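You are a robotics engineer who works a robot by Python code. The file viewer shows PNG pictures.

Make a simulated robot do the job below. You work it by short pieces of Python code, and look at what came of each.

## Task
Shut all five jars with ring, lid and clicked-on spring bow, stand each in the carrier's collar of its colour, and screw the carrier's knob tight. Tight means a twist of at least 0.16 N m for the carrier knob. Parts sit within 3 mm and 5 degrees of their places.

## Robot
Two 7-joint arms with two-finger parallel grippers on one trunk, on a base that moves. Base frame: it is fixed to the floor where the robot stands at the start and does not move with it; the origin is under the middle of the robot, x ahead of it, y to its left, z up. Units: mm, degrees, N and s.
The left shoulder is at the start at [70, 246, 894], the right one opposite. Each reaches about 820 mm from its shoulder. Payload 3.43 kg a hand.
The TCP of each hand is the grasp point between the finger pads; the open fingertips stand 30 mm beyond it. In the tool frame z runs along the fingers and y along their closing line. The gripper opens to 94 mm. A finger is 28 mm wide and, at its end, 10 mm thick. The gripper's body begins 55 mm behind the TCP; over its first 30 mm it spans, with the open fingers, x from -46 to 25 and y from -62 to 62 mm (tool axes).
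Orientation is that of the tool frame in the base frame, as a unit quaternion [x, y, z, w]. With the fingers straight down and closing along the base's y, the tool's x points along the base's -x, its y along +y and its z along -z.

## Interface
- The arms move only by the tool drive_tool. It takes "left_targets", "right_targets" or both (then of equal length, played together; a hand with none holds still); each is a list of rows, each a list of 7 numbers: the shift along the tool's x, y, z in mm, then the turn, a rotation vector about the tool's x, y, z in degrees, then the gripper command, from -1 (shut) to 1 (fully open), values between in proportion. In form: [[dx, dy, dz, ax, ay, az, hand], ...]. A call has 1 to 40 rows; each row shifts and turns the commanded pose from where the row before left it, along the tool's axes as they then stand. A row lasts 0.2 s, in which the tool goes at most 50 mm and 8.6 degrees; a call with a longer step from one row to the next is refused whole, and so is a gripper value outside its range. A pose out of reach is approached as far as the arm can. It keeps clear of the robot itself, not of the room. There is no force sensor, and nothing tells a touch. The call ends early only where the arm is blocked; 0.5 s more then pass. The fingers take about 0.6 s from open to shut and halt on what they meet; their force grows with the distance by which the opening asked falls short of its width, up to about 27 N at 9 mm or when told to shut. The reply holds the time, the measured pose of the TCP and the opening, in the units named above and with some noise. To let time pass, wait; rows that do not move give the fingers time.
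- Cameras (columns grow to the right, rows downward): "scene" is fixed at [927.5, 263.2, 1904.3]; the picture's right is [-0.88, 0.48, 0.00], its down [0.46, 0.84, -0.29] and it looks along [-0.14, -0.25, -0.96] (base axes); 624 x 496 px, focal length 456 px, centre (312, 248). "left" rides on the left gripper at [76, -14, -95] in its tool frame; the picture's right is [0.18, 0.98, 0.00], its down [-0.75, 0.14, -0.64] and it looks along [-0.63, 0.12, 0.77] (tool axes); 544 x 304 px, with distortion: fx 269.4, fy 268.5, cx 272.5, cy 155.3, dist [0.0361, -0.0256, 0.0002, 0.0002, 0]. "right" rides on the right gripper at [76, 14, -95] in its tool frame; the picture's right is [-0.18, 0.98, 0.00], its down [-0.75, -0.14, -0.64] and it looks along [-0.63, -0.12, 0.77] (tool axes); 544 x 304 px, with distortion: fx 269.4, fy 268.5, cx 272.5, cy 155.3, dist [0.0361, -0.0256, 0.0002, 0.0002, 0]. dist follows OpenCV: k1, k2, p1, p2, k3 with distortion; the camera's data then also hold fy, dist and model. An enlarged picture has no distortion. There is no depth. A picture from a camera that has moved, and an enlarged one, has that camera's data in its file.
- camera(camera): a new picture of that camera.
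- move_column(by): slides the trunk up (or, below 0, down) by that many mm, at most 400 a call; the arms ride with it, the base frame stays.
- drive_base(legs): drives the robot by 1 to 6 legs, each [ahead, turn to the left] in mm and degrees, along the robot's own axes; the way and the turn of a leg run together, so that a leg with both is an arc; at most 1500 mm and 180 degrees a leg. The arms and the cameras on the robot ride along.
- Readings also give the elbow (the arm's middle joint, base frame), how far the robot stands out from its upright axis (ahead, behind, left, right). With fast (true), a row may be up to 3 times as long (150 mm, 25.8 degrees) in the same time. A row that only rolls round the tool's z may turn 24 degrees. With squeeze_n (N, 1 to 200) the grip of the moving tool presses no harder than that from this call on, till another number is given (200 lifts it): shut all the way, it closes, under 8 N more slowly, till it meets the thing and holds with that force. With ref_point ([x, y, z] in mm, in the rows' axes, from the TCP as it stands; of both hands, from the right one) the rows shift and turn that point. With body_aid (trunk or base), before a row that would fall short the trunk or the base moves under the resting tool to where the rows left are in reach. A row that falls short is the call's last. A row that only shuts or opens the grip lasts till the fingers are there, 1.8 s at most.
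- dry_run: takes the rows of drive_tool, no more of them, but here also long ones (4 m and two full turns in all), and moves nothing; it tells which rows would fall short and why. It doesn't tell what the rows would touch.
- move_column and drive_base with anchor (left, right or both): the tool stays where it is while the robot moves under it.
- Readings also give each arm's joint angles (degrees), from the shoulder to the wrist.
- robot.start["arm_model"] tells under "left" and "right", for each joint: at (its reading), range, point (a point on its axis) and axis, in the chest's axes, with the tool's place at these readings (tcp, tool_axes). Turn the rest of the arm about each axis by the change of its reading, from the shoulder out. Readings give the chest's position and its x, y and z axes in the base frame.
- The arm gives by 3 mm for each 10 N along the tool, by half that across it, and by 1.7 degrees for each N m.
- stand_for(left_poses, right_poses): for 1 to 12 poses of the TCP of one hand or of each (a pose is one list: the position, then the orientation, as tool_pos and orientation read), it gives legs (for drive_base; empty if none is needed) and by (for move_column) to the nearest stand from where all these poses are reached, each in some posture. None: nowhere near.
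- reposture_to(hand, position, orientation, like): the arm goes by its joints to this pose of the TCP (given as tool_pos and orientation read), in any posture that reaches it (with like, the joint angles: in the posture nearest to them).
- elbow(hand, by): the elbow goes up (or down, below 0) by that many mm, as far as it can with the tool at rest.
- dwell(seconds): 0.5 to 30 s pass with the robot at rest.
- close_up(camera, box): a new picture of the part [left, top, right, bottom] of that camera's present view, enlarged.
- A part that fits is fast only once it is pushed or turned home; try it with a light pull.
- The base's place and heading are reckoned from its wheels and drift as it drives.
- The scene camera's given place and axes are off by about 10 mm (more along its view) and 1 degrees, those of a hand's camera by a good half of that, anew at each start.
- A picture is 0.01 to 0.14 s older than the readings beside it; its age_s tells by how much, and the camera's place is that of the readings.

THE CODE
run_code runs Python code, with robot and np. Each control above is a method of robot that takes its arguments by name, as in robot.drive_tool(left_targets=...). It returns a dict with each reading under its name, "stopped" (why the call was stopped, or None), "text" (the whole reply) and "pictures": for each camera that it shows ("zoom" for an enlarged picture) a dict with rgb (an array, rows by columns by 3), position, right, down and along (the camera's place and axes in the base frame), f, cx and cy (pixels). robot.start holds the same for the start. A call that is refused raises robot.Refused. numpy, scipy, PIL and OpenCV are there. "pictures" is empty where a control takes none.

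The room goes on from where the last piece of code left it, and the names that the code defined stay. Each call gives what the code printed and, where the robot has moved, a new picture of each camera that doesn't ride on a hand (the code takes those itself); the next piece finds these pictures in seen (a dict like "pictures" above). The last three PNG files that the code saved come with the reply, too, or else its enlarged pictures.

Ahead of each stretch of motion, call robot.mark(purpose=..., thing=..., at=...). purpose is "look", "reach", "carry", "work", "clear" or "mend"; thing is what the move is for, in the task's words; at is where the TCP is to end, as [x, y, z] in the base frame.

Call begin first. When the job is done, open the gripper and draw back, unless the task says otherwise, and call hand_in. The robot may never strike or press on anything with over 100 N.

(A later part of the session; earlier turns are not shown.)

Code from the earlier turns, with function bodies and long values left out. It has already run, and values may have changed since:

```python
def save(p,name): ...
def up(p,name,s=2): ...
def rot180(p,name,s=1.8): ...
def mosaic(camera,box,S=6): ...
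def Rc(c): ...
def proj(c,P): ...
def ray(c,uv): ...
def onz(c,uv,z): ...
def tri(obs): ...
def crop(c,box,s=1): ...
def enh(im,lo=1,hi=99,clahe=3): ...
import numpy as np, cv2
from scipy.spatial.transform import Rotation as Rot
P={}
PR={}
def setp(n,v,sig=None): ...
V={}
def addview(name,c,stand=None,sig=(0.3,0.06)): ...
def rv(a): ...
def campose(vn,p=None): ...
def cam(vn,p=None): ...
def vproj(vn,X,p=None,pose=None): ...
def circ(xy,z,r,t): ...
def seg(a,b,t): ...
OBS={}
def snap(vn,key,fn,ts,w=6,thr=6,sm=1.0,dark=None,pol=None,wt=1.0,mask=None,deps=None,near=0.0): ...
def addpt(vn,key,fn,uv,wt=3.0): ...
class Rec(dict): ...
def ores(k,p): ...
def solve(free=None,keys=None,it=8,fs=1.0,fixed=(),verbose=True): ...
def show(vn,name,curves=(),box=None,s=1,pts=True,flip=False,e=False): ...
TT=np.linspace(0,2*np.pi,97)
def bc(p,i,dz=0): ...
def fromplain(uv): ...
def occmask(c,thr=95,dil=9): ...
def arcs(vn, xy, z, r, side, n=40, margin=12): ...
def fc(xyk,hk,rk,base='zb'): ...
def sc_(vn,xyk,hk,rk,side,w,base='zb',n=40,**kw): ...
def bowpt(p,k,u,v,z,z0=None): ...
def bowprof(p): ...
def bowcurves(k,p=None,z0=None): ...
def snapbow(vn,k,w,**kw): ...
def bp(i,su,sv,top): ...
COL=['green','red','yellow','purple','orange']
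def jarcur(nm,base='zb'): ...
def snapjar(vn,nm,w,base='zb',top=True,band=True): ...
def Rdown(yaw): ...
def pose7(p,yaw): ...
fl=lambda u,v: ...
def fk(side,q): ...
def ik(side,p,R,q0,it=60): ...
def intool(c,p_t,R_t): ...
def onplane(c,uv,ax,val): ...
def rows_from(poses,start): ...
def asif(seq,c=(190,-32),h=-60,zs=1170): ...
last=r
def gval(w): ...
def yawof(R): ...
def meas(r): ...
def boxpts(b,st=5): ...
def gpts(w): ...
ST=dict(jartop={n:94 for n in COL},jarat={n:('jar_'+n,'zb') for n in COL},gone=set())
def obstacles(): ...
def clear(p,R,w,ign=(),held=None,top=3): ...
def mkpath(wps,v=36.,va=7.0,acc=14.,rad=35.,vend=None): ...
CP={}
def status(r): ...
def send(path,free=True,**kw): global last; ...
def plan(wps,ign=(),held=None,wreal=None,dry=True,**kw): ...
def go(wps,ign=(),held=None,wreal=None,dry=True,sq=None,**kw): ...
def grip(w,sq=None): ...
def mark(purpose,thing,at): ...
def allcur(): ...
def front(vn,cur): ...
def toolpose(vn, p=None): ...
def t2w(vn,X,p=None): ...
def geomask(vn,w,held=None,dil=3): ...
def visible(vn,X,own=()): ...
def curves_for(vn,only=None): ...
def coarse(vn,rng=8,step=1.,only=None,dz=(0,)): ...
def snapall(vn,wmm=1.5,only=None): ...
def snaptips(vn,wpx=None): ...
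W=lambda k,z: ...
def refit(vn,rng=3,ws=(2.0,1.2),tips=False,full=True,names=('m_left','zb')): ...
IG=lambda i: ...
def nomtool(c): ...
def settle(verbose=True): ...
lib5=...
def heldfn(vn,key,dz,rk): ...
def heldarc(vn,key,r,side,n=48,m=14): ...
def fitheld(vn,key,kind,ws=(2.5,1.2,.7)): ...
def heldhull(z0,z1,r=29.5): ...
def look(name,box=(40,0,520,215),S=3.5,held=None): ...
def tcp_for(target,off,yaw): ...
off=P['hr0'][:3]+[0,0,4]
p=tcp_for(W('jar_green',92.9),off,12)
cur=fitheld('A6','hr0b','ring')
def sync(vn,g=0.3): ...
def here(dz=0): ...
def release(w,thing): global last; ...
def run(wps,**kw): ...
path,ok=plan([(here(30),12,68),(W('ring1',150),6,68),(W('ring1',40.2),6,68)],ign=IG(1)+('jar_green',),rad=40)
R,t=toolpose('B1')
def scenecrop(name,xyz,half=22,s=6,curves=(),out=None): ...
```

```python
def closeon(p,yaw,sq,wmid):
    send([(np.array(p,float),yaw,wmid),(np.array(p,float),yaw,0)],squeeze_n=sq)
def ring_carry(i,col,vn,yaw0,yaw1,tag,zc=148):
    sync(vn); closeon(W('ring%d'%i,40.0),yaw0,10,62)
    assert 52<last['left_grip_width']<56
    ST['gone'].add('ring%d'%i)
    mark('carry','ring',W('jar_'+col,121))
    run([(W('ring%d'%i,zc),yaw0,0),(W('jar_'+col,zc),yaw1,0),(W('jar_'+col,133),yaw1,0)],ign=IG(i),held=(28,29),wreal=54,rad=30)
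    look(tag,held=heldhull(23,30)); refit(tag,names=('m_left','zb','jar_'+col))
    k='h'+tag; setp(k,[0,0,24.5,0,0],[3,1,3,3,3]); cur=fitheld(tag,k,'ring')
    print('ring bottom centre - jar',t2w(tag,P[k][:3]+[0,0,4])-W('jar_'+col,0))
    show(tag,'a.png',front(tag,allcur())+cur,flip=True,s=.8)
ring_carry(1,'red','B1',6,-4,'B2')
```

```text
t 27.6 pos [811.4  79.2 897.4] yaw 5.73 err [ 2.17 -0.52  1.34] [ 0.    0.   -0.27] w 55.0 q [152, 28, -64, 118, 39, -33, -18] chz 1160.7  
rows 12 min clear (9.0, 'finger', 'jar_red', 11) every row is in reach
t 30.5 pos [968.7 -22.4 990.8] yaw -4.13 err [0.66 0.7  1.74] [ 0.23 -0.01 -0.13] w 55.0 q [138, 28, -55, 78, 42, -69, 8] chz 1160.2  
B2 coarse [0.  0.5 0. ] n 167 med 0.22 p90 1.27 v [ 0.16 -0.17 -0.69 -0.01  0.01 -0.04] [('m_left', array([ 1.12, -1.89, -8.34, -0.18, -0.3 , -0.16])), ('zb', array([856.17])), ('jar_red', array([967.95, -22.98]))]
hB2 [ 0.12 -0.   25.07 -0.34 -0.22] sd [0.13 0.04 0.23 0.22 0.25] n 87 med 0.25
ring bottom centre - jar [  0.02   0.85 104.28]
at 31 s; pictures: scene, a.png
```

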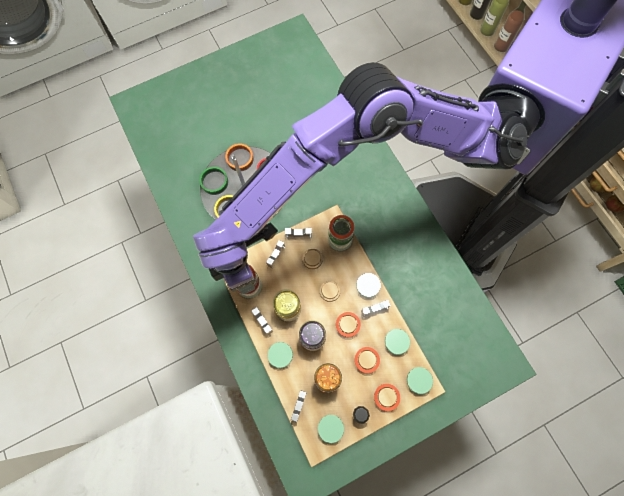

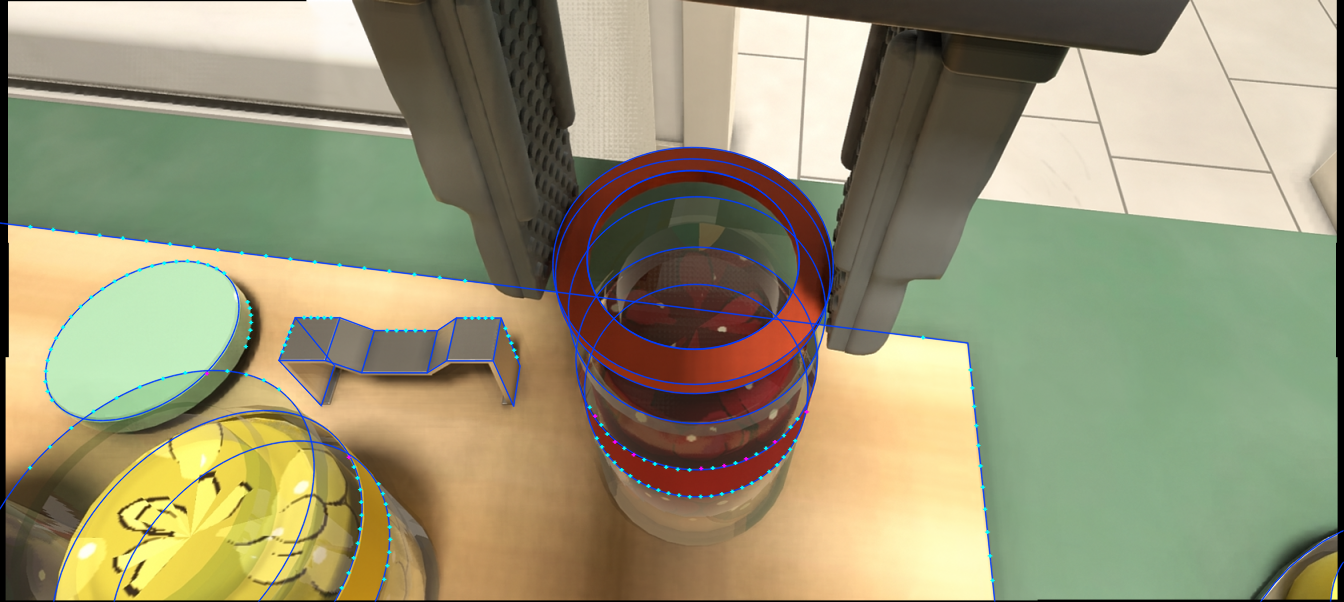

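```python
scenecrop('Sg',W('jar_green',92),curves=[circ(P['jar_green'],P['zb'][0]+94.8,28,TT)],out='b.png');
def ring_lower(col,vn,tag,zr=92.0):
    sync(vn); off=P['h'+vn][:3]+[0,0,4]; yaw=CP['yaw']
    zr=max(zr,90.8+30-off[2])
    p=tcp_for(W('jar_'+col,zr),off,yaw)
    run([(p+[0,0,8],yaw,0),(p,yaw,0)],ign=('jar_'+col,),held=(28,off[2]),wreal=54,v=8,va=2,acc=6)
    look(tag,held=heldhull(22,30)); refit(tag,full=False,names=())
    k='h'+tag; setp(k,P['h'+vn],[3,1,3,3,3]); cur=fitheld(tag,k,'ring')
    d=t2w(tag,P[k][:3]+[0,0,4])-W('jar_'+col,0); print('ring bottom centre - jar',d)
    show(tag,'a.png',[],box=(600,200,1100,680),s=1.6,flip=True,e=True,pts=False)
    return d
d=ring_lower('red','B2','B3')
```

```text
rows 3 min clear (40.9, 'finger', 'jar_yellow', 1) every row is in reach
t 31.4 pos [968.6 -24.4 978.9] yaw -4.13 err [ 0.53 -1.41  1.66] [ 0.23 -0.01 -0.11] w 55.0 q [137, 29, -54, 78, 42, -67, 7] chz 1160.2  
B3 coarse [ 0. -1.  0.] n 160 med 0.26 p90 1.42 v [-0.63  0.12  1.53  0.04  0.04  0.03] []
hB3 [ 0.18  0.02 24.97 -0.31 -0.18] sd [0.13 0.04 0.23 0.22 0.26] n 85 med 0.21
ring bottom centre - jar [-0.36 -0.21 92.45]
at 31 s; pictures: scene, b.png, a.png
```

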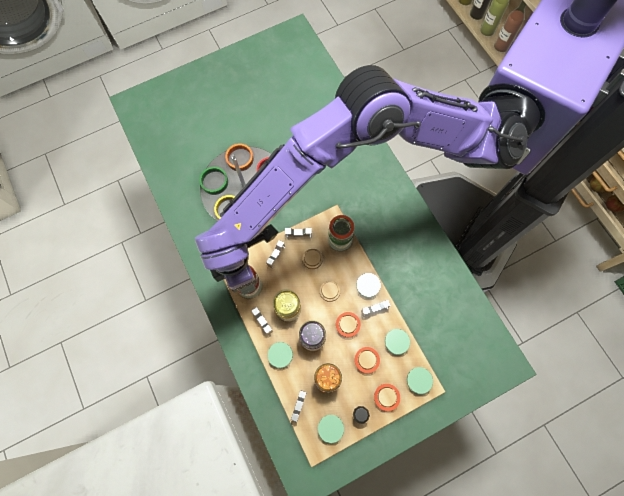

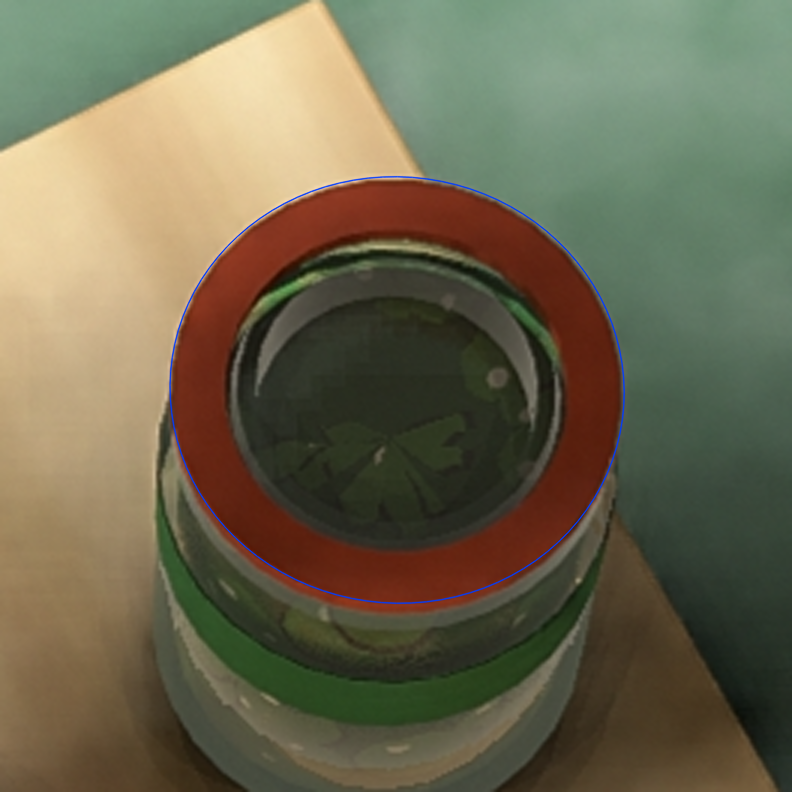

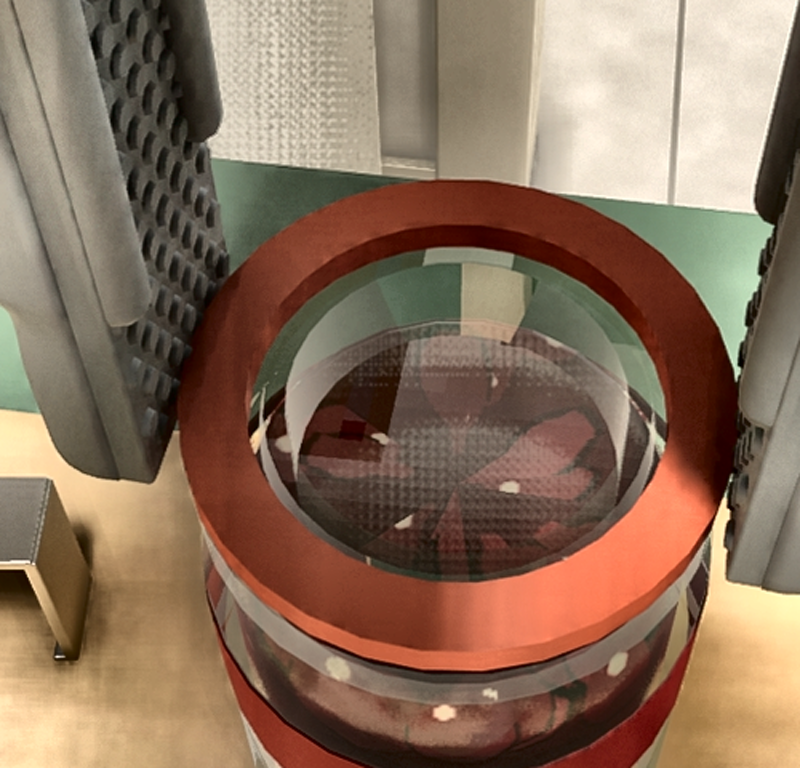

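```python
for vn in V:
    if V[vn]['name']=='left' and vn[0] in 'AB': PR['v_'+vn][1][:]=[.8,.8,.8,.08,.08,.08]
def look(name,box=(40,0,520,215),S=3.5,held=None):
    c=mosaic('left',list(box),S)
    c=addview(name,c,sig=(.8,.08)); c['w']=last['left_grip_width']; c['occ']=geomask(name,c['w'],held); return c
def to_ring(i,yaw,col,vn,tag,zc=146):
    sync(vn); ST['ringed'].add(col); y0=CP['yaw']
    CP['w']=68; path,ok=plan([(np.r_[CP['p'][:2],P['zb'][0]+zc],y0,68),(W('ring%d'%i,zc),yaw,68),(W('ring%d'%i,40.0),yaw,68)],ign=IG(i)+('jar_'+col,),rad=40); assert ok
    release(68,'ring'); mark('reach','ring',W('ring%d'%i,40.0)); send(path)
    look(tag); refit(tag); R,t=toolpose(tag); d=t-W('ring%d'%i,0); print('tool - ring',d)
    show(tag,'c.png',front(tag,allcur()),flip=True,s=.6)
    return d
d=to_ring(2,-8,'red','B3','C1')
scenecrop('Sr',W('jar_red',92),curves=[circ(P['jar_red'],P['zb'][0]+94.8,28,TT)],out='b.png');
```

```text
rows 14 min clear (9.1, 'body', 'jar_purple', 13) every row is in reach
t 35.4 pos [813.2 167.6 896.1] yaw -8.38 err [ 1.69  0.16 -0.07] [ 0.1  -0.24 -0.38] w 67.9 q [154, 36, -77, 113, 46, -38, -47] chz 1160.5  
C1 coarse [-0.5 -0.5  0. ] n 108 med 0.31 p90 2.56 v [ 0.29  0.35 -0.18 -0.02 -0.04  0.04] [('m_left', array([ 1.08, -1.92, -7.75, -0.18, -0.29, -0.16])), ('zb', array([855.48]))]
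tool - ring [ 0.19 -0.18 39.57]
at 35 s; pictures: scene, c.png, b.png
```

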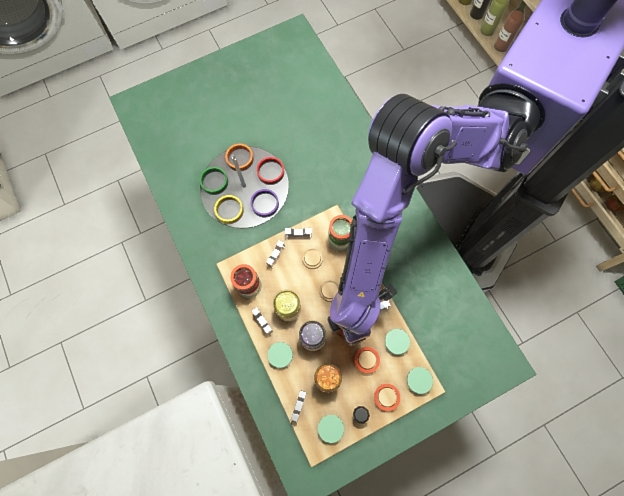

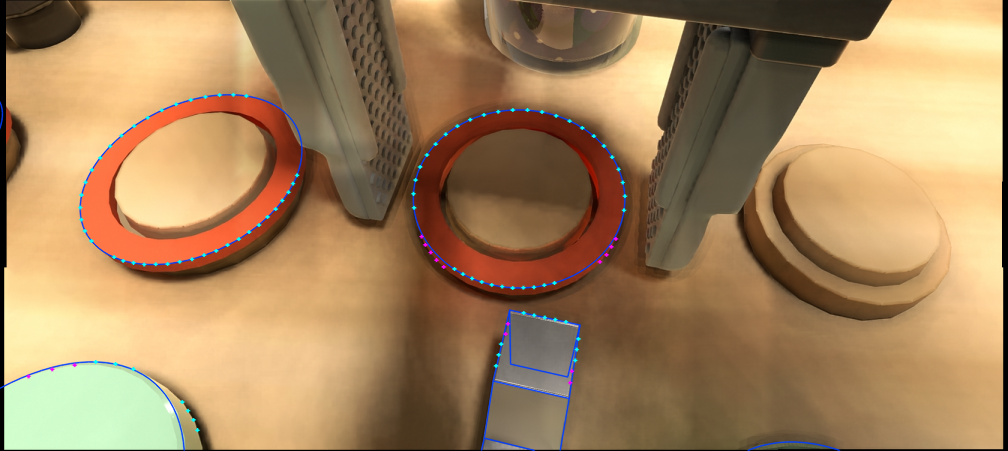

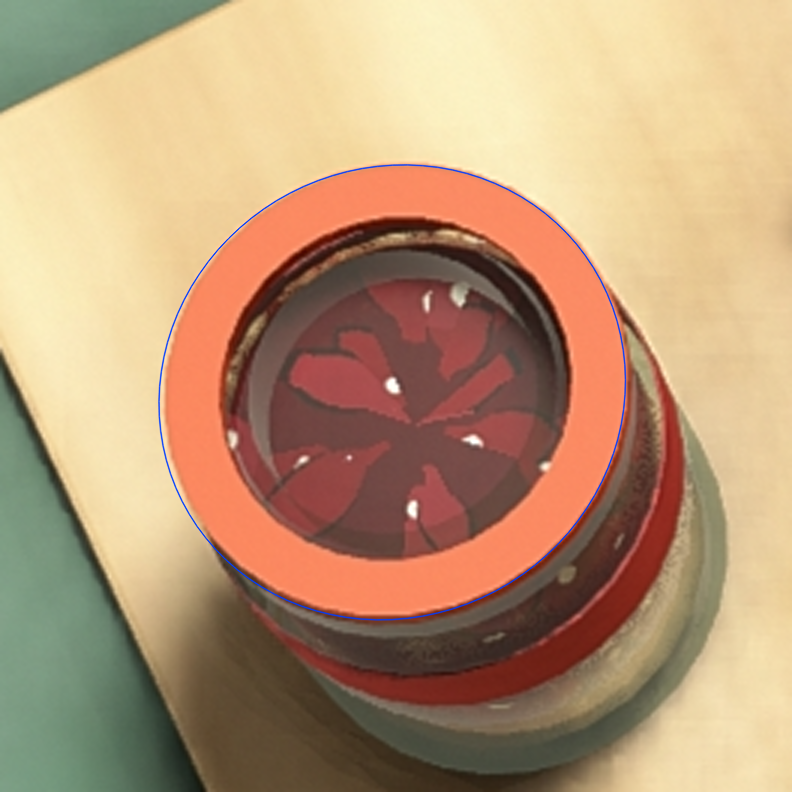

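```python
def ring_carry(i,col,vn,yaw0,yaw1,tag,zc=146):
    sync(vn); closeon(W('ring%d'%i,39.7),yaw0,10,62)
    assert 52<last['left_grip_width']<56.5
    ST['gone'].add('ring%d'%i)
    mark('carry','ring',W('jar_'+col,121))
    run([(W('ring%d'%i,zc),yaw0,0),(W('jar_'+col,zc),yaw1,0),(W('jar_'+col,133),yaw1,0)],ign=IG(i),held=(28,29),wreal=54,rad=30)
    look(tag,held=heldhull(23,30)); refit(tag,names=('m_left','zb','jar_'+col))
    k='h'+tag; setp(k,[0,0,24.5,0,0],[3,1,3,3,3]); cur=fitheld(tag,k,'ring')
    d=t2w(tag,P[k][:3]+[0,0,4])-W('jar_'+col,0); print('ring bottom centre - jar',d)
    show(tag,'b.png',front(tag,allcur())+cur,flip=True,s=.6)
    return np.linalg.norm(d[:2])<3 and np.abs(P[k][3:]).max()<2
if ring_carry(2,'yellow','C1',-8,-1,'C2'): d=ring_lower('yellow','C2','C3')
```

```text
t 37.1 pos [813.  167.2 896.4] yaw -8.15 err [ 1.13 -0.29  1.22] [-0.12 -0.11 -0.15] w 54.8 q [154, 36, -77, 113, 46, -38, -47] chz 1160.4  
rows 11 min clear (9.0, 'finger', 'jar_yellow', 10) every row is in reach
t 39.8 pos [912.7  69.7 988.2] yaw -1.03 err [-0.13  0.08 -0.28] [ 0.    0.   -0.03] w 54.8 q [142, 24, -69, 95, 51, -64, -11] chz 1160.0  
C2 coarse [-1.  -0.5  0. ] n 249 med 0.37 p90 1.20 v [ 0.54  0.13  0.44  0.04  0.01 -0.05] [('m_left', array([ 1.06, -1.92, -7.76, -0.18, -0.29, -0.17])), ('zb', array([855.47])), ('jar_yellow', array([912.65,  69.61]))]
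hC2 [ 0.43  0.06 23.93  0.1  -0.12] sd [0.12 0.04 0.21 0.22 0.24] n 89 med 0.31
ring bottom centre - jar [ -1.15   0.05 104.76]
rows 3 min clear (18.4, 'finger', 'jar_purple', 1) every row is in reach
t 40.8 pos [915.3  69.1 978. ] yaw -1.03 err [ 2.21 -0.45  1.73] [ 0.    0.11 -0.02] w 54.8 q [142, 25, -68, 95, 51, -62, -12] chz 1160.0  
C3 coarse [2. 0. 0.] n 234 med 0.35 p90 1.18 v [-1.34 -0.25  0.16  0.02  0.14  0.02] []
hC3 [ 0.45  0.06 23.94  0.03 -0.05] sd [0.13 0.04 0.23 0.22 0.25] n 89 med 0.24
ring bottom centre - jar [ 0.3   0.6  94.22]
at 41 s; pictures: scene, b.png, a.png
```

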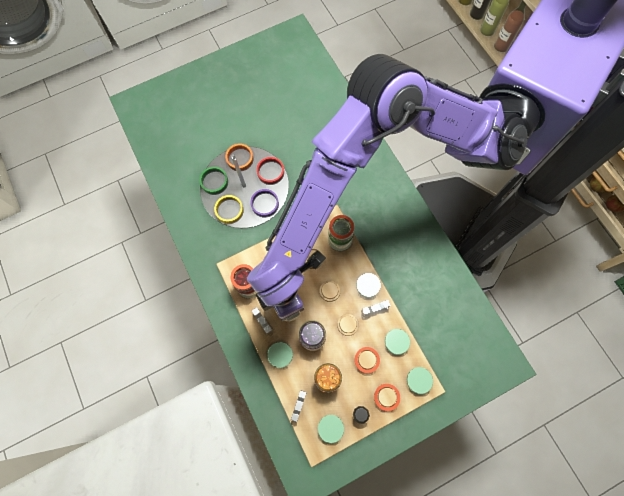

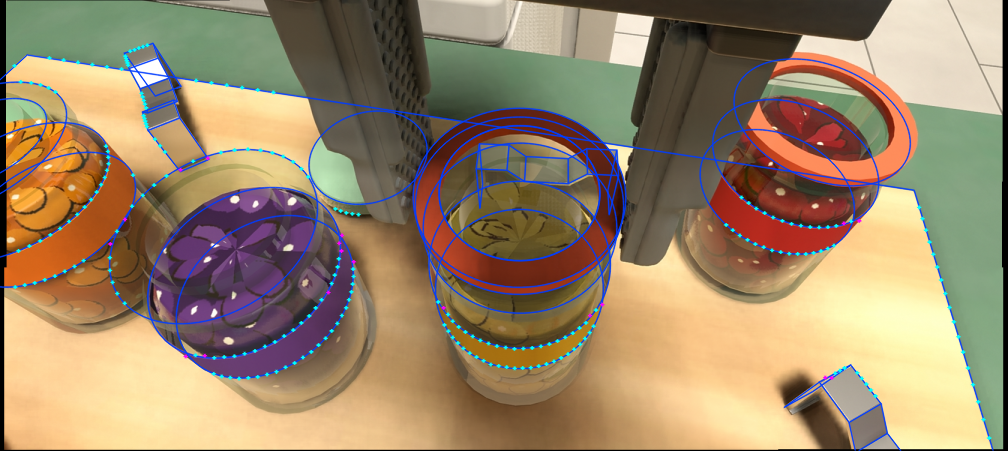

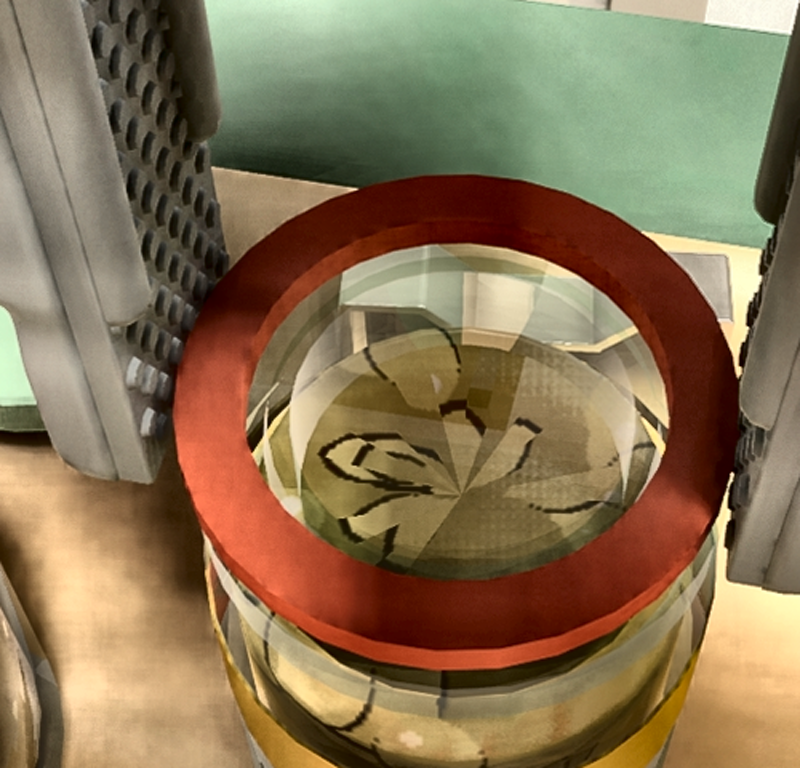

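```python
def release(w,thing,dz=0):
    global last
    rows=[[0,0,0,0,0,0,gval(w)]]
    if dz>0.3:
        rows=[[0,0,dz,0,0,0,-1],[0,0,0,0,0,0,-1]]+rows; CP['p']=CP['p']+CP['R'][:,2]*dz
    mark('clear',thing,here(25)); 
    last=robot.drive_tool(left_targets=rows); CP['w']=w
def to_ring(i,yaw,col,vn,tag,zc=146,dz=0):
    sync(vn); ST['ringed'].add(col); y0=CP['yaw']
    CP['w']=68; wps=[(np.r_[CP['p'][:2],P['zb'][0]+zc],y0,68),(W('ring%d'%i,zc),yaw,68),(W('ring%d'%i,39.8),yaw,68)]
    path,ok=plan(wps,ign=IG(i)+('jar_'+col,),rad=40); assert ok
    release(68,'ring',dz); mark('reach','ring',W('ring%d'%i,39.8)); send(path)
    look(tag); refit(tag); R,t=toolpose(tag); d=t-W('ring%d'%i,0); print('tool - ring',d)
    show(tag,'c.png',front(tag,allcur()),flip=True,s=.6)
    return d
d=to_ring(3,8,'yellow','C3','D1',dz=1.5)
scenecrop('Sy',W('jar_yellow',92),curves=[circ(P['jar_yellow'],P['zb'][0]+94.8,28,TT)],out='b.png');
```

```text
rows 13 min clear (12.4, 'finger', 'jar_purple', 0) every row is in reach
t 44.7 pos [814.6 253.1 894.5] yaw 7.68 err [ 0.43 -2.1  -0.77] [ 0.02 -0.34 -0.32] w 68.0 q [153, 44, -89, 103, 55, -46, -42] chz 1160.0  
D1 coarse [-0.5  0.   0. ] n 122 med 0.25 p90 0.59 v [ 0.49 -0.14  0.38  0.03 -0.04 -0.01] [('m_left', array([ 1.04, -1.88, -7.82, -0.17, -0.28, -0.17])), ('zb', array([855.34]))]
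tool - ring [-0.11 -1.33 39.48]
at 45 s; pictures: scene, c.png, b.png
```

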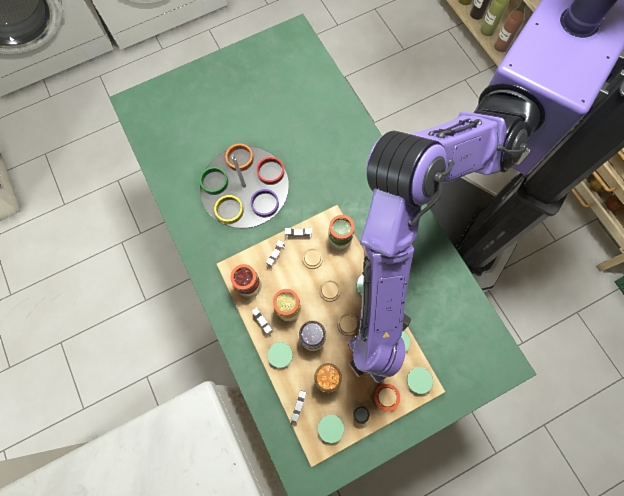

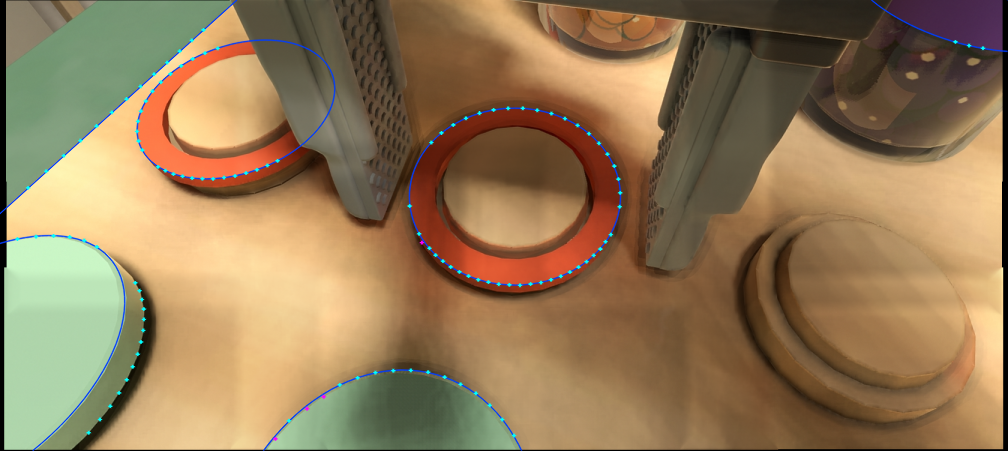

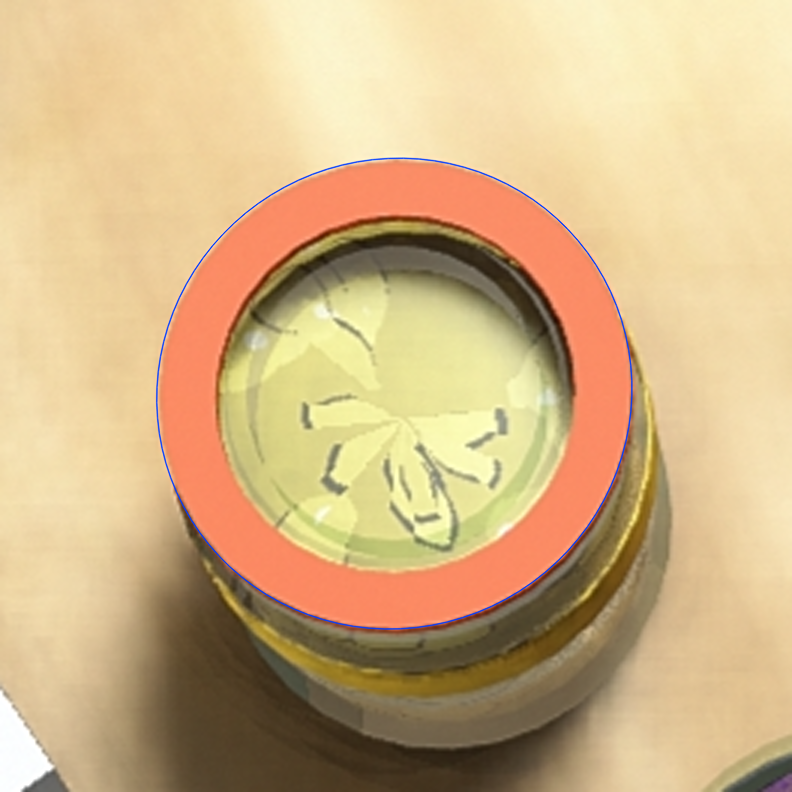

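```python
if ring_carry(3,'purple','D1',8,14,'D2'): d=ring_lower('purple','D2','D3')
```

```text
t 46.6 pos [815.1 256.4 895.6] yaw 8.02 err [0.87 0.99 0.56] [-0.1  -0.24  0.02] w 54.4 q [154, 44, -89, 103, 55, -47, -41] chz 1160.0  
rows 11 min clear (9.0, 'finger', 'jar_purple', 10) every row is in reach
t 50.1 pos [897.7 153.6 987.6] yaw 14.02 err [ 2.01 -1.07 -0.74] [-0.13  0.1   0.02] w 54.4 q [143, 30, -79, 95, 56, -66, -9] chz 1160.2  
D2 coarse [1. 2. 0.] n 194 med 0.37 p90 1.91 v [-0.53 -0.56 -1.16 -0.03  0.06 -0.02] [('m_left', array([ 1.04, -1.91, -7.86, -0.18, -0.28, -0.17])), ('zb', array([855.38])), ('jar_purple', array([895.63, 154.71]))]
hD2 [ 0.08  0.04 23.46 -0.14  0.14] sd [0.13 0.04 0.22 0.22 0.24] n 82 med 0.24
ring bottom centre - jar [ -0.24   0.58 103.59]
rows 3 min clear (20.1, 'finger', 'jar_yellow', 1) every row is in reach
t 51.4 pos [897.  153.6 977.7] yaw 14.01 err [ 1.28 -1.08  1.52] [0.   0.   0.02] w 54.4 q [143, 31, -78, 95, 56, -64, -10] chz 1160.3  
D3 coarse [0.5 0.  0. ] n 178 med 0.37 p90 1.74 v [-0.58  0.38 -0.61 -0.01 -0.05  0.01] []
hD3 [ 0.2   0.03 23.25 -0.13  0.33] sd [0.13 0.04 0.23 0.22 0.25] n 81 med 0.23
ring bottom centre - jar [-0.2   0.14 94.59]
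at 51 s; pictures: scene, b.png, a.png
```

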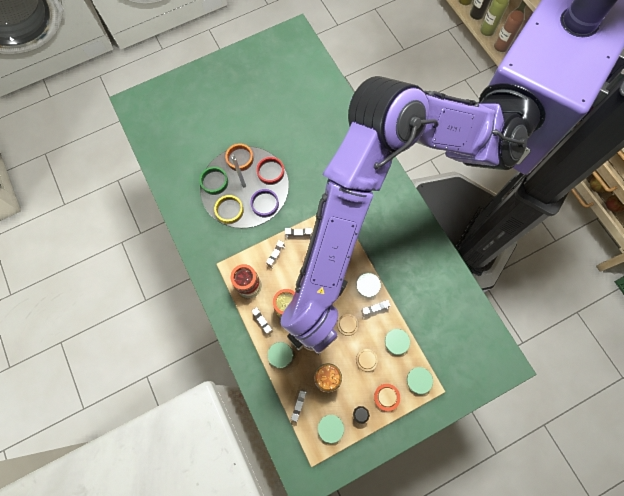

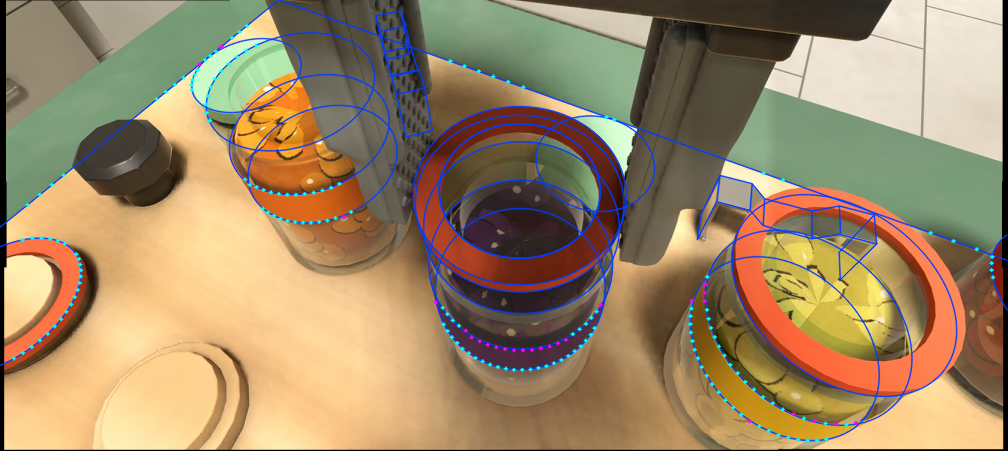

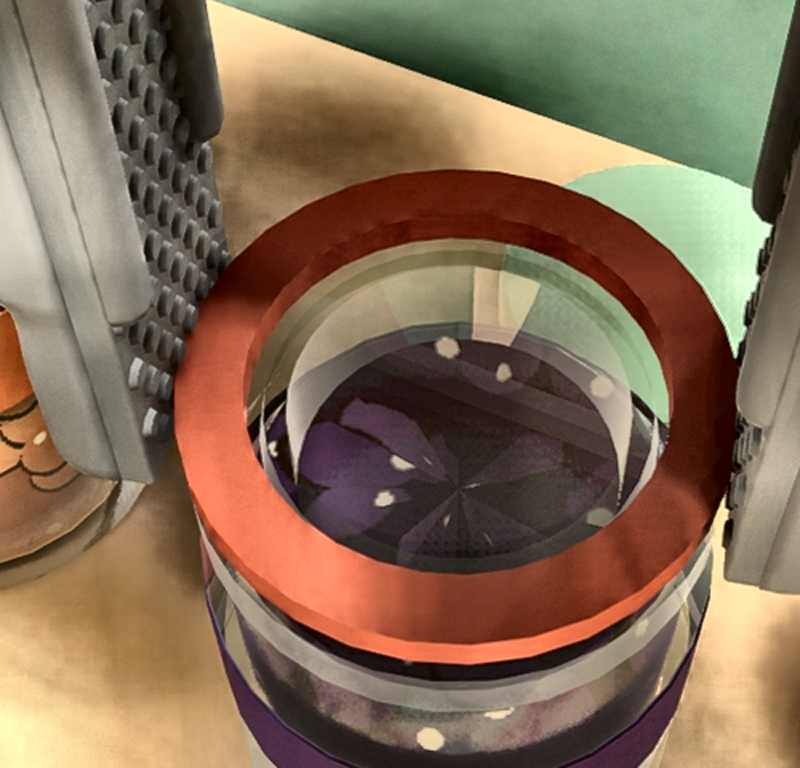

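```python
d=to_ring(4,20,'purple','D3','E1',dz=1.8)
scenecrop('Sp',W('jar_purple',92),curves=[circ(P['jar_purple'],P['zb'][0]+94.8,28,TT)],out='b.png');
```

```text
rows 13 min clear (14.3, 'finger', 'jar_yellow', 0) every row is in reach
t 55.7 pos [820.5 342.8 897.1] yaw 19.81 err [ 3.87 -0.55  1.92] [ 0.11  0.02 -0.19] w 67.4 q [150, 56, -98, 88, 66, -60, -34] chz 1160.2  
E1 coarse [ 0.  -0.5  0. ] n 84 med 0.24 p90 0.82 v [ 0.24  0.24 -0.12 -0.    0.   -0.02] [('m_left', array([ 1.04, -1.94, -7.71, -0.18, -0.28, -0.17])), ('zb', array([855.34]))]
tool - ring [ 1.53 -0.36 40.21]
at 56 s; pictures: scene, c.png, b.png
```

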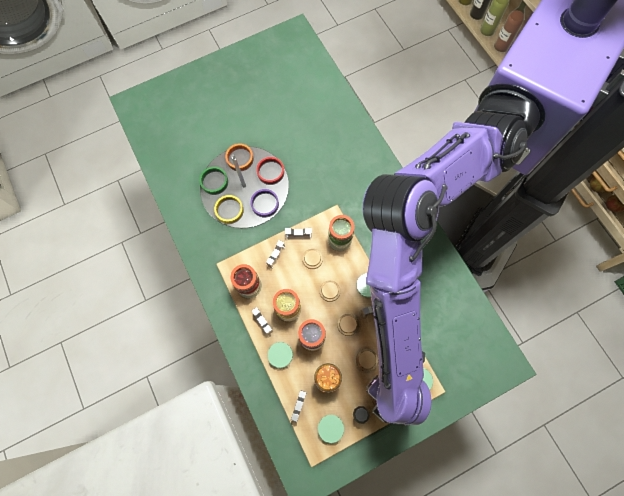

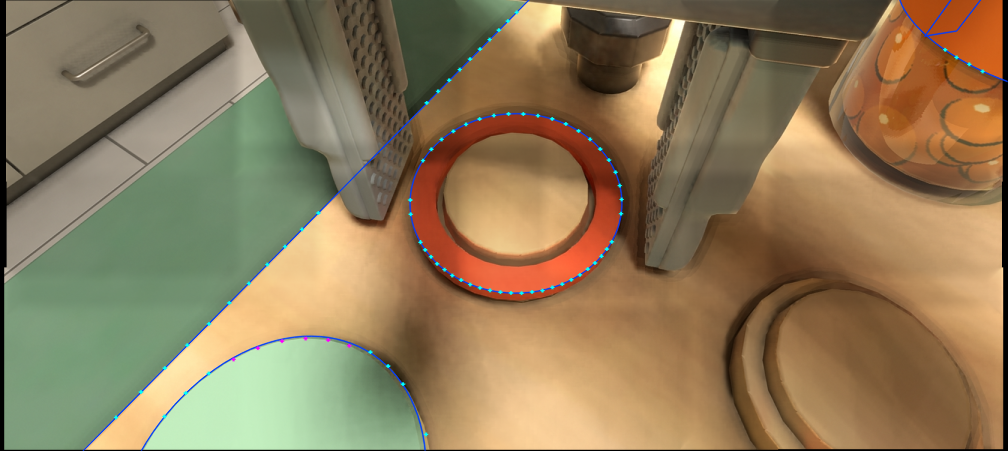

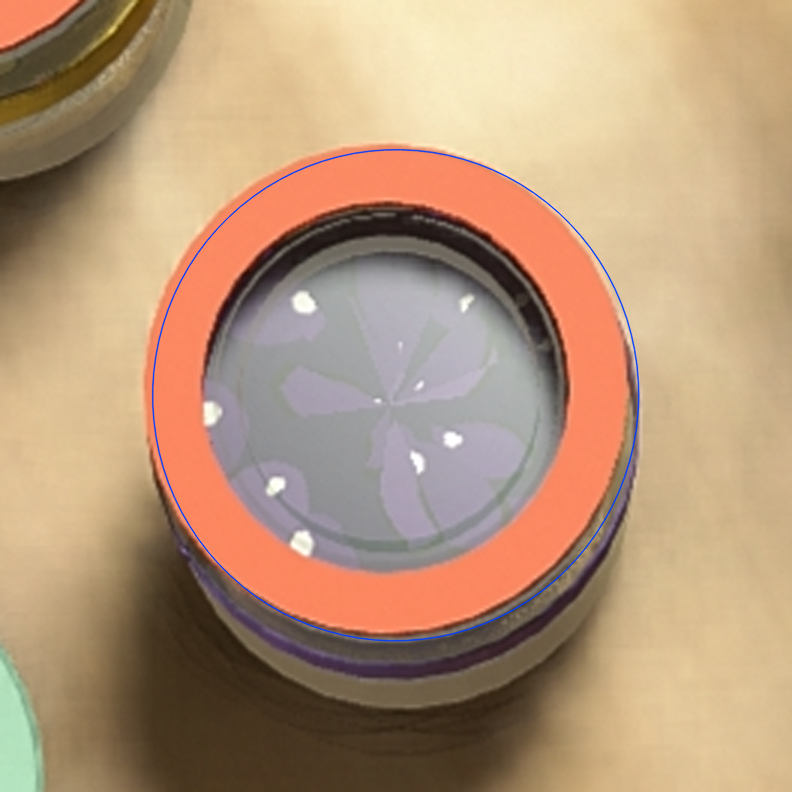

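```python
def ring_lower(col,vn,tag,zr=91.6):
    sync(vn); off=P['h'+vn][:3]+[0,0,4]; yaw=CP['yaw']
    zr=max(zr,90.8+30-off[2]-1.5)
    p=tcp_for(W('jar_'+col,zr),off,yaw)
    run([(p+[0,0,8],yaw,0),(p,yaw,0)],ign=('jar_'+col,),held=(28,off[2]),wreal=54,v=8,va=2,acc=6)
    look(tag,held=heldhull(22,30)); refit(tag,full=False,names=())
    k='h'+tag; setp(k,P['h'+vn],[3,1,3,3,3]); cur=fitheld(tag,k,'ring')
    d=t2w(tag,P[k][:3]+[0,0,4])-W('jar_'+col,0); print('ring bottom centre - jar',d)
    show(tag,'a.png',[],box=(600,200,1100,680),s=1.6,flip=True,e=True,pts=False)
    return d
if ring_carry(4,'orange','E1',20,24,'E2'): d=ring_lower('orange','E2','E3')
cur=[circ(P['jar_'+n],P['zb'][0]+z,27.9,TT) for n in('purple','yellow') for z in (90.8,94.8)]
show('E2','c.png',front('E2',cur),box=(0,0,650,600),s=1.8,flip=True,pts=False);
```

```text
t 57.7 pos [818.1 341.6 895.4] yaw 19.92 err [ 1.36 -1.66  0.36] [ 0.06 -0.34 -0.08] w 53.7 q [150, 56, -99, 89, 66, -60, -35] chz 1160.2  
rows 11 min clear (9.0, 'finger', 'jar_orange', 10) every row is in reach
t 60.4 pos [909.4 247.3 987.3] yaw 23.79 err [-0.6  -0.5  -1.04] [ 0.14 -0.09 -0.21] w 53.7 q [142, 42, -89, 82, 64, -74, -6] chz 1160.2  
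E2 coarse [1.  0.5 0. ] n 129 med 0.26 p90 1.27 v [-0.41 -0.08 -0.14 -0.08  0.06 -0.01] [('m_left', array([ 1.05, -1.93, -7.66, -0.18, -0.28, -0.17])), ('zb', array([855.3])), ('jar_orange', array([910.09, 247.82]))]
hE2 [-0.29  0.05 24.52 -0.04 -0.05] sd [0.12 0.04 0.21 0.22 0.24] n 86 med 0.29
ring bottom centre - jar [ -0.96   0.17 103.75]
rows 3 min clear (26.4, 'finger', 'jar_purple', 1) every row is in reach
t 61.4 pos [911.5 247.7 978.6] yaw 23.90 err [1.65 0.04 3.18] [ 0.18 -0.31 -0.05] w 53.7 q [141, 44, -88, 82, 64, -72, -6] chz 1160.2  
E3 coarse [1.5 0.5 0. ] n 126 med 0.28 p90 1.53 v [-0.42 -0.38 -0.99 -0.04  0.08 -0.03] []
hE3 [-0.25  0.05 24.47  0.01 -0.02] sd [0.13 0.04 0.22 0.22 0.24] n 86 med 0.24
ring bottom centre - jar [ 0.25  0.52 93.48]
at 61 s; pictures: scene, b.png, a.png, c.png
```

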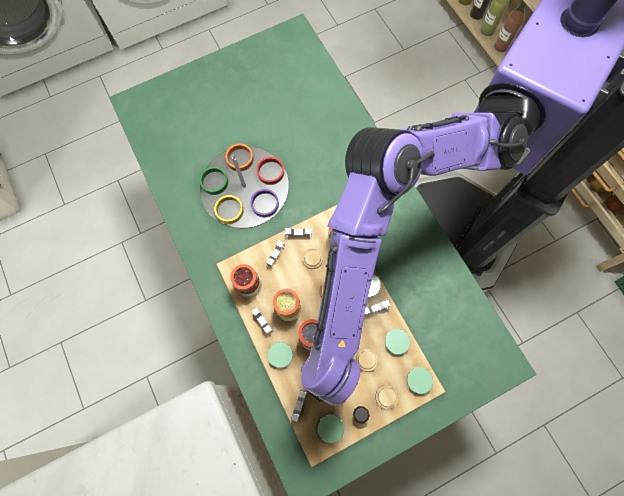

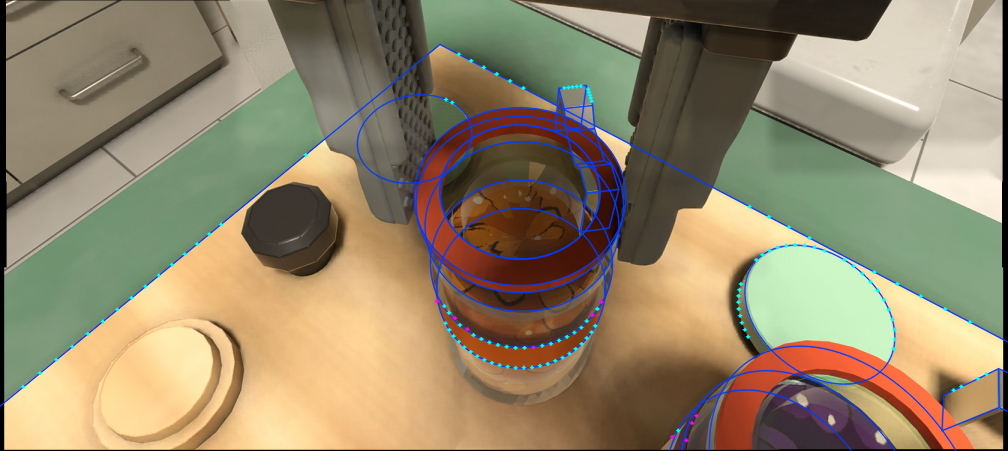

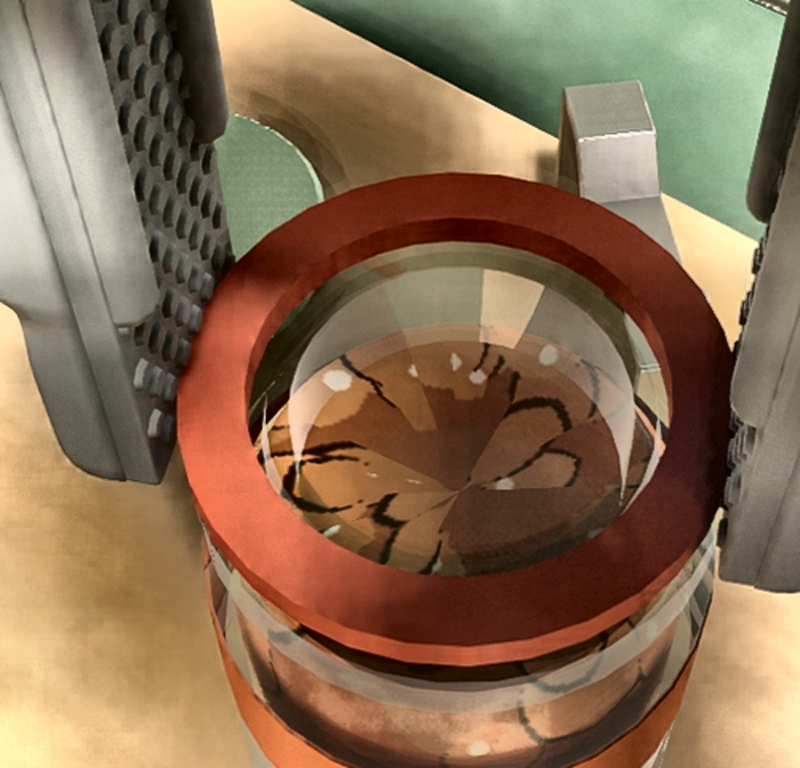

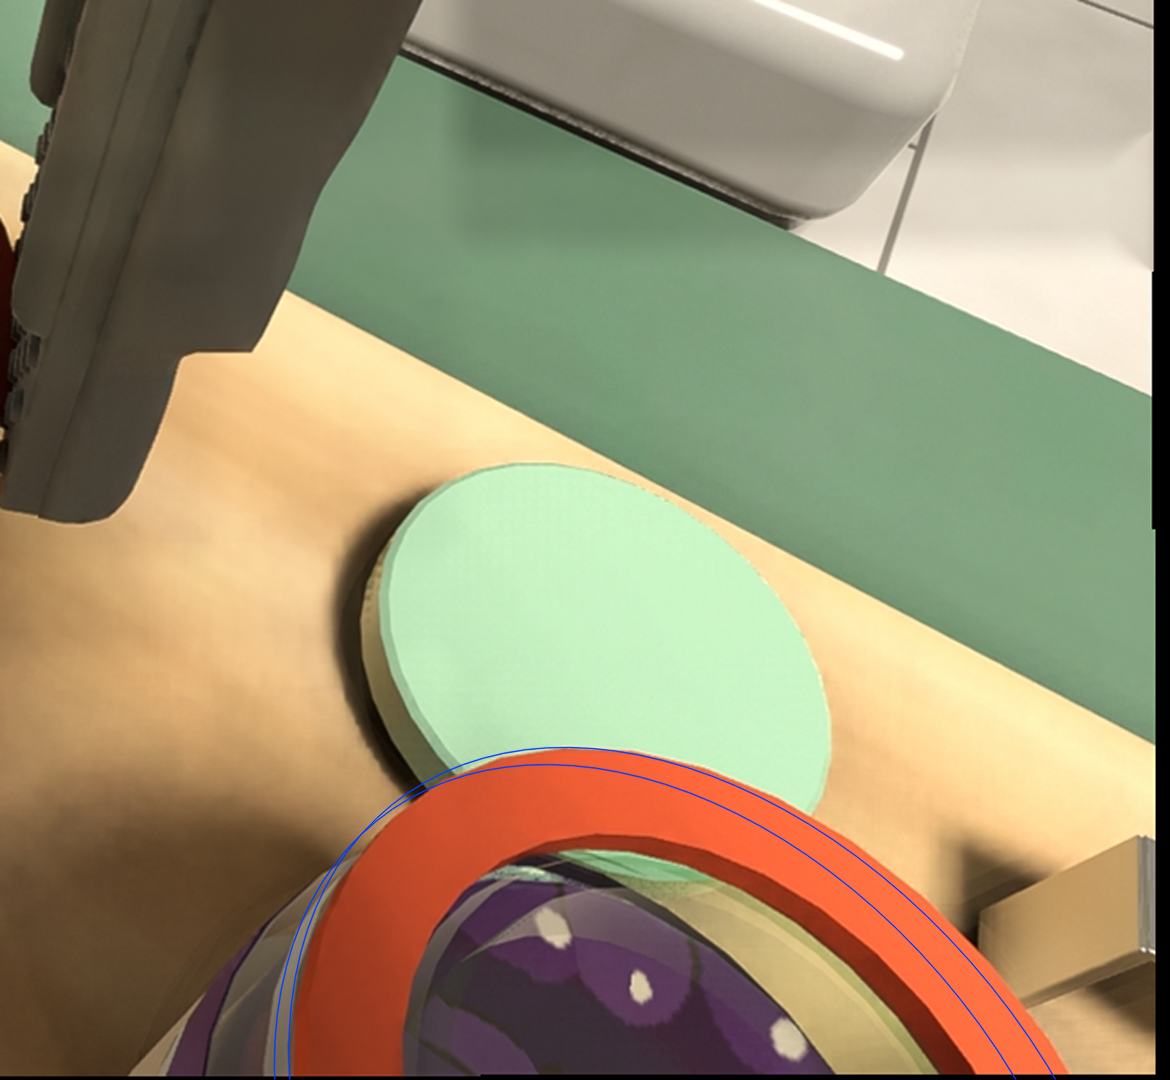

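```python
import copy
ST0=copy.deepcopy(ST)
for n in COL: ST['jartop'][n]=104
for i in range(5):
    print('lid',i,P['lid%d'%i])
    for y in (-40,-20,0,15,30,45): print('   ',y,clear(W('lid%d'%i,40.5),Rdown(y),68,('lid%d'%i,),top=2))
for i in range(5): ST['gone'].add('lid%d'%i)
for i in range(5):
    a=P['bow%d'%i][2]; y=(a-90+90)%180-90
    print('bow',i,P['bow%d'%i],'yaw',y)
    for yy in (y,y+180 if y<0 else y-180):
        for z in (48,53): print('   ',round(yy),z,clear(W('bow%d'%i,z),Rdown(yy),74,('bow%d'%i,),top=3))
ST.clear(); ST.update(ST0)
```

```text
lid 0 [726.03 112.13]
    -40 [(3.4, 'finger', 'bow2.2'), (3.8, 'finger', 'bow2.1')]
    -20 [(1.5, 'finger', 'bow2.3'), (3.2, 'finger', 'bow2.2')]
    0 [(1.6, 'finger', 'bow2.2'), (3.8, 'finger', 'bow2.3')]
    15 [(1.6, 'finger', 'bow2.3'), (5.5, 'finger', 'bow2.4')]
    30 [(4.7, 'finger', 'bow2.4'), (7.7, 'finger', 'bow2.3')]
    45 [(12.2, 'finger', 'bow2.4'), (18.6, 'finger', 'bow2.3')]
lid 1 [735.44 253.51]
    -40 [(20.5, 'finger', 'peg3'), (25.9, 'finger', 'lid2')]
    -20 [(20.0, 'finger', 'lid2'), (24.7, 'finger', 'bow2.3')]
    0 [(22.1, 'finger', 'lid2'), (24.6, 'finger', 'bow2.4')]
    15 [(20.0, 'finger', 'lid2'), (25.1, 'finger', 'bow2.3')]
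    30 [(22.3, 'finger', 'lid2'), (28.9, 'finger', 'bow2.2')]
    45 [(19.1, 'finger', 'peg3'), (25.6, 'finger', 'pegt3')]
lid 2 [736.85 347.59]
    -40 [(24.7, 'finger', 'peg4'), (25.9, 'finger', 'lid1')]
    -20 [(20.0, 'finger', 'lid1'), (38.0, 'finger', 'peg4')]
    0 [(22.1, 'finger', 'lid1'), (46.9, 'finger', 'peg4')]
    15 [(20.0, 'finger', 'lid1'), (37.3, 'finger', 'peg4')]
    30 [(22.3, 'finger', 'lid1'), (27.6, 'finger', 'peg4')]
    45 [(17.0, 'finger', 'peg4'), (23.5, 'finger', 'pegt4')]
lid 3 [977.82 153.31]
    -40 [(9.3, 'body', 'jar_purple'), (11.5, 'cam', 'jar_orange')]
    -20 [(5.6, 'finger', 'bow3.4'), (9.9, 'body', 'jar_yellow')]
    0 [(6.0, 'finger', 'bow3.4'), (11.5, 'cam', 'jar_purple')]
    15 [(5.5, 'finger', 'bow3.4'), (11.5, 'cam', 'jar_purple')]
    30 [(10.8, 'finger', 'bow3.4'), (11.5, 'cam', 'jar_yellow')]
    45 [(2.7, 'body', 'jar_purple'), (11.5, 'cam', 'jar_yellow')]
lid 4 [954.46 340.44]
    -40 [(8.1, 'body', 'jar_orange'), (21.1, 'finger', 'knob')]
    -20 [(10.8, 'body', 'jar_orange'), (22.7, 'finger', 'jar_orange')]
    0 [(6.7, 'body', 'jar_orange'), (21.5, 'wrist', 'jar_orange')]
    15 [(15.3, 'body', 'jar_orange'), (17.0, 'cam', 'jar_orange')]
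    30 [(11.5, 'cam', 'jar_orange'), (19.1, 'finger', 'bow4.0')]
    45 [(11.5, 'cam', 'jar_orange'), (11.5, 'finger', 'knob')]
bow 0 [807.17 -78.5  151.71] yaw 61.705768858319544
    62 48 [(8.6, 'body', 'jar_green'), (8.9, 'finger', 'bow1.4'), (17.6, 'finger', 'jar_green')]
    62 53 [(8.9, 'finger', 'bow1.4'), (9.5, 'body', 'jar_green'), (17.6, 'finger', 'jar_green')]
    -118 48 [(8.5, 'body', 'jar_green'), (8.9, 'finger', 'bow1.4'), (17.6, 'finger', 'jar_green')]
    -118 53 [(8.9, 'finger', 'bow1.4'), (9.4, 'body', 'jar_green'), (17.6, 'finger', 'jar_green')]
bow 1 [ 879.59  -57.43 -146.88] yaw -56.88365682583017
    -57 48 [(2.1, 'body', 'jar_red'), (4.7, 'finger', 'bow0.0'), (10.4, 'finger', 'bow0.1')]
    -57 53 [(4.5, 'body', 'jar_red'), (4.7, 'finger', 'bow0.0'), (10.4, 'finger', 'bow0.1')]
    123 48 [(2.0, 'body', 'jar_red'), (4.7, 'finger', 'bow0.0'), (10.4, 'finger', 'bow0.1')]
    123 53 [(4.5, 'body', 'jar_red'), (4.7, 'finger', 'bow0.0'), (10.4, 'finger', 'bow0.1')]
bow 2 [740.   166.72 169.98] yaw 79.98379006179943
    80 48 [(5.0, 'finger', 'pegt2'), (8.0, 'finger', 'peg2'), (45.1, 'finger', 'peg1')]
    80 53 [(7.7, 'finger', 'pegt2'), (13.0, 'finger', 'peg2'), (46.2, 'finger', 'peg1')]
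    -100 48 [(5.0, 'finger', 'pegt2'), (8.0, 'finger', 'peg2'), (45.1, 'finger', 'peg1')]
    -100 53 [(7.7, 'finger', 'pegt2'), (13.0, 'finger', 'peg2'), (46.2, 'finger', 'peg1')]
bow 3 [978.69  68.14  96.32] yaw 6.323844642099942
    6 48 [(-1.0, 'body', 'jar_red'), (7.4, 'finger', 'jar_red'), (10.6, 'body', 'jar_yellow')]
    6 53 [(4.0, 'body', 'jar_red'), (7.4, 'finger', 'jar_red'), (11.3, 'body', 'jar_yellow')]
    -174 48 [(-1.0, 'body', 'jar_red'), (-1.0, 'body', 'jar_yellow'), (7.4, 'finger', 'jar_red')]
    -174 53 [(4.0, 'body', 'jar_red'), (4.0, 'body', 'jar_yellow'), (7.4, 'finger', 'jar_red')]
bow 4 [ 991.57  267.01 -137.23] yaw -47.226732135972384
    -47 48 [(-1.0, 'body', 'jar_orange'), (4.2, 'finger', 'jar_orange'), (21.4, 'cam', 'jar_orange')]
    -47 53 [(4.0, 'body', 'jar_orange'), (4.2, 'finger', 'jar_orange'), (25.9, 'cam', 'jar_orange')]
    133 48 [(-1.0, 'body', 'jar_orange'), (4.2, 'finger', 'jar_orange'), (29.0, 'wrist', 'jar_orange')]
    133 53 [(4.0, 'body', 'jar_orange'), (4.2, 'finger', 'jar_orange'), (34.0, 'wrist', 'jar_orange')]
at 61 s; pictures: none, as the robot has not moved
```

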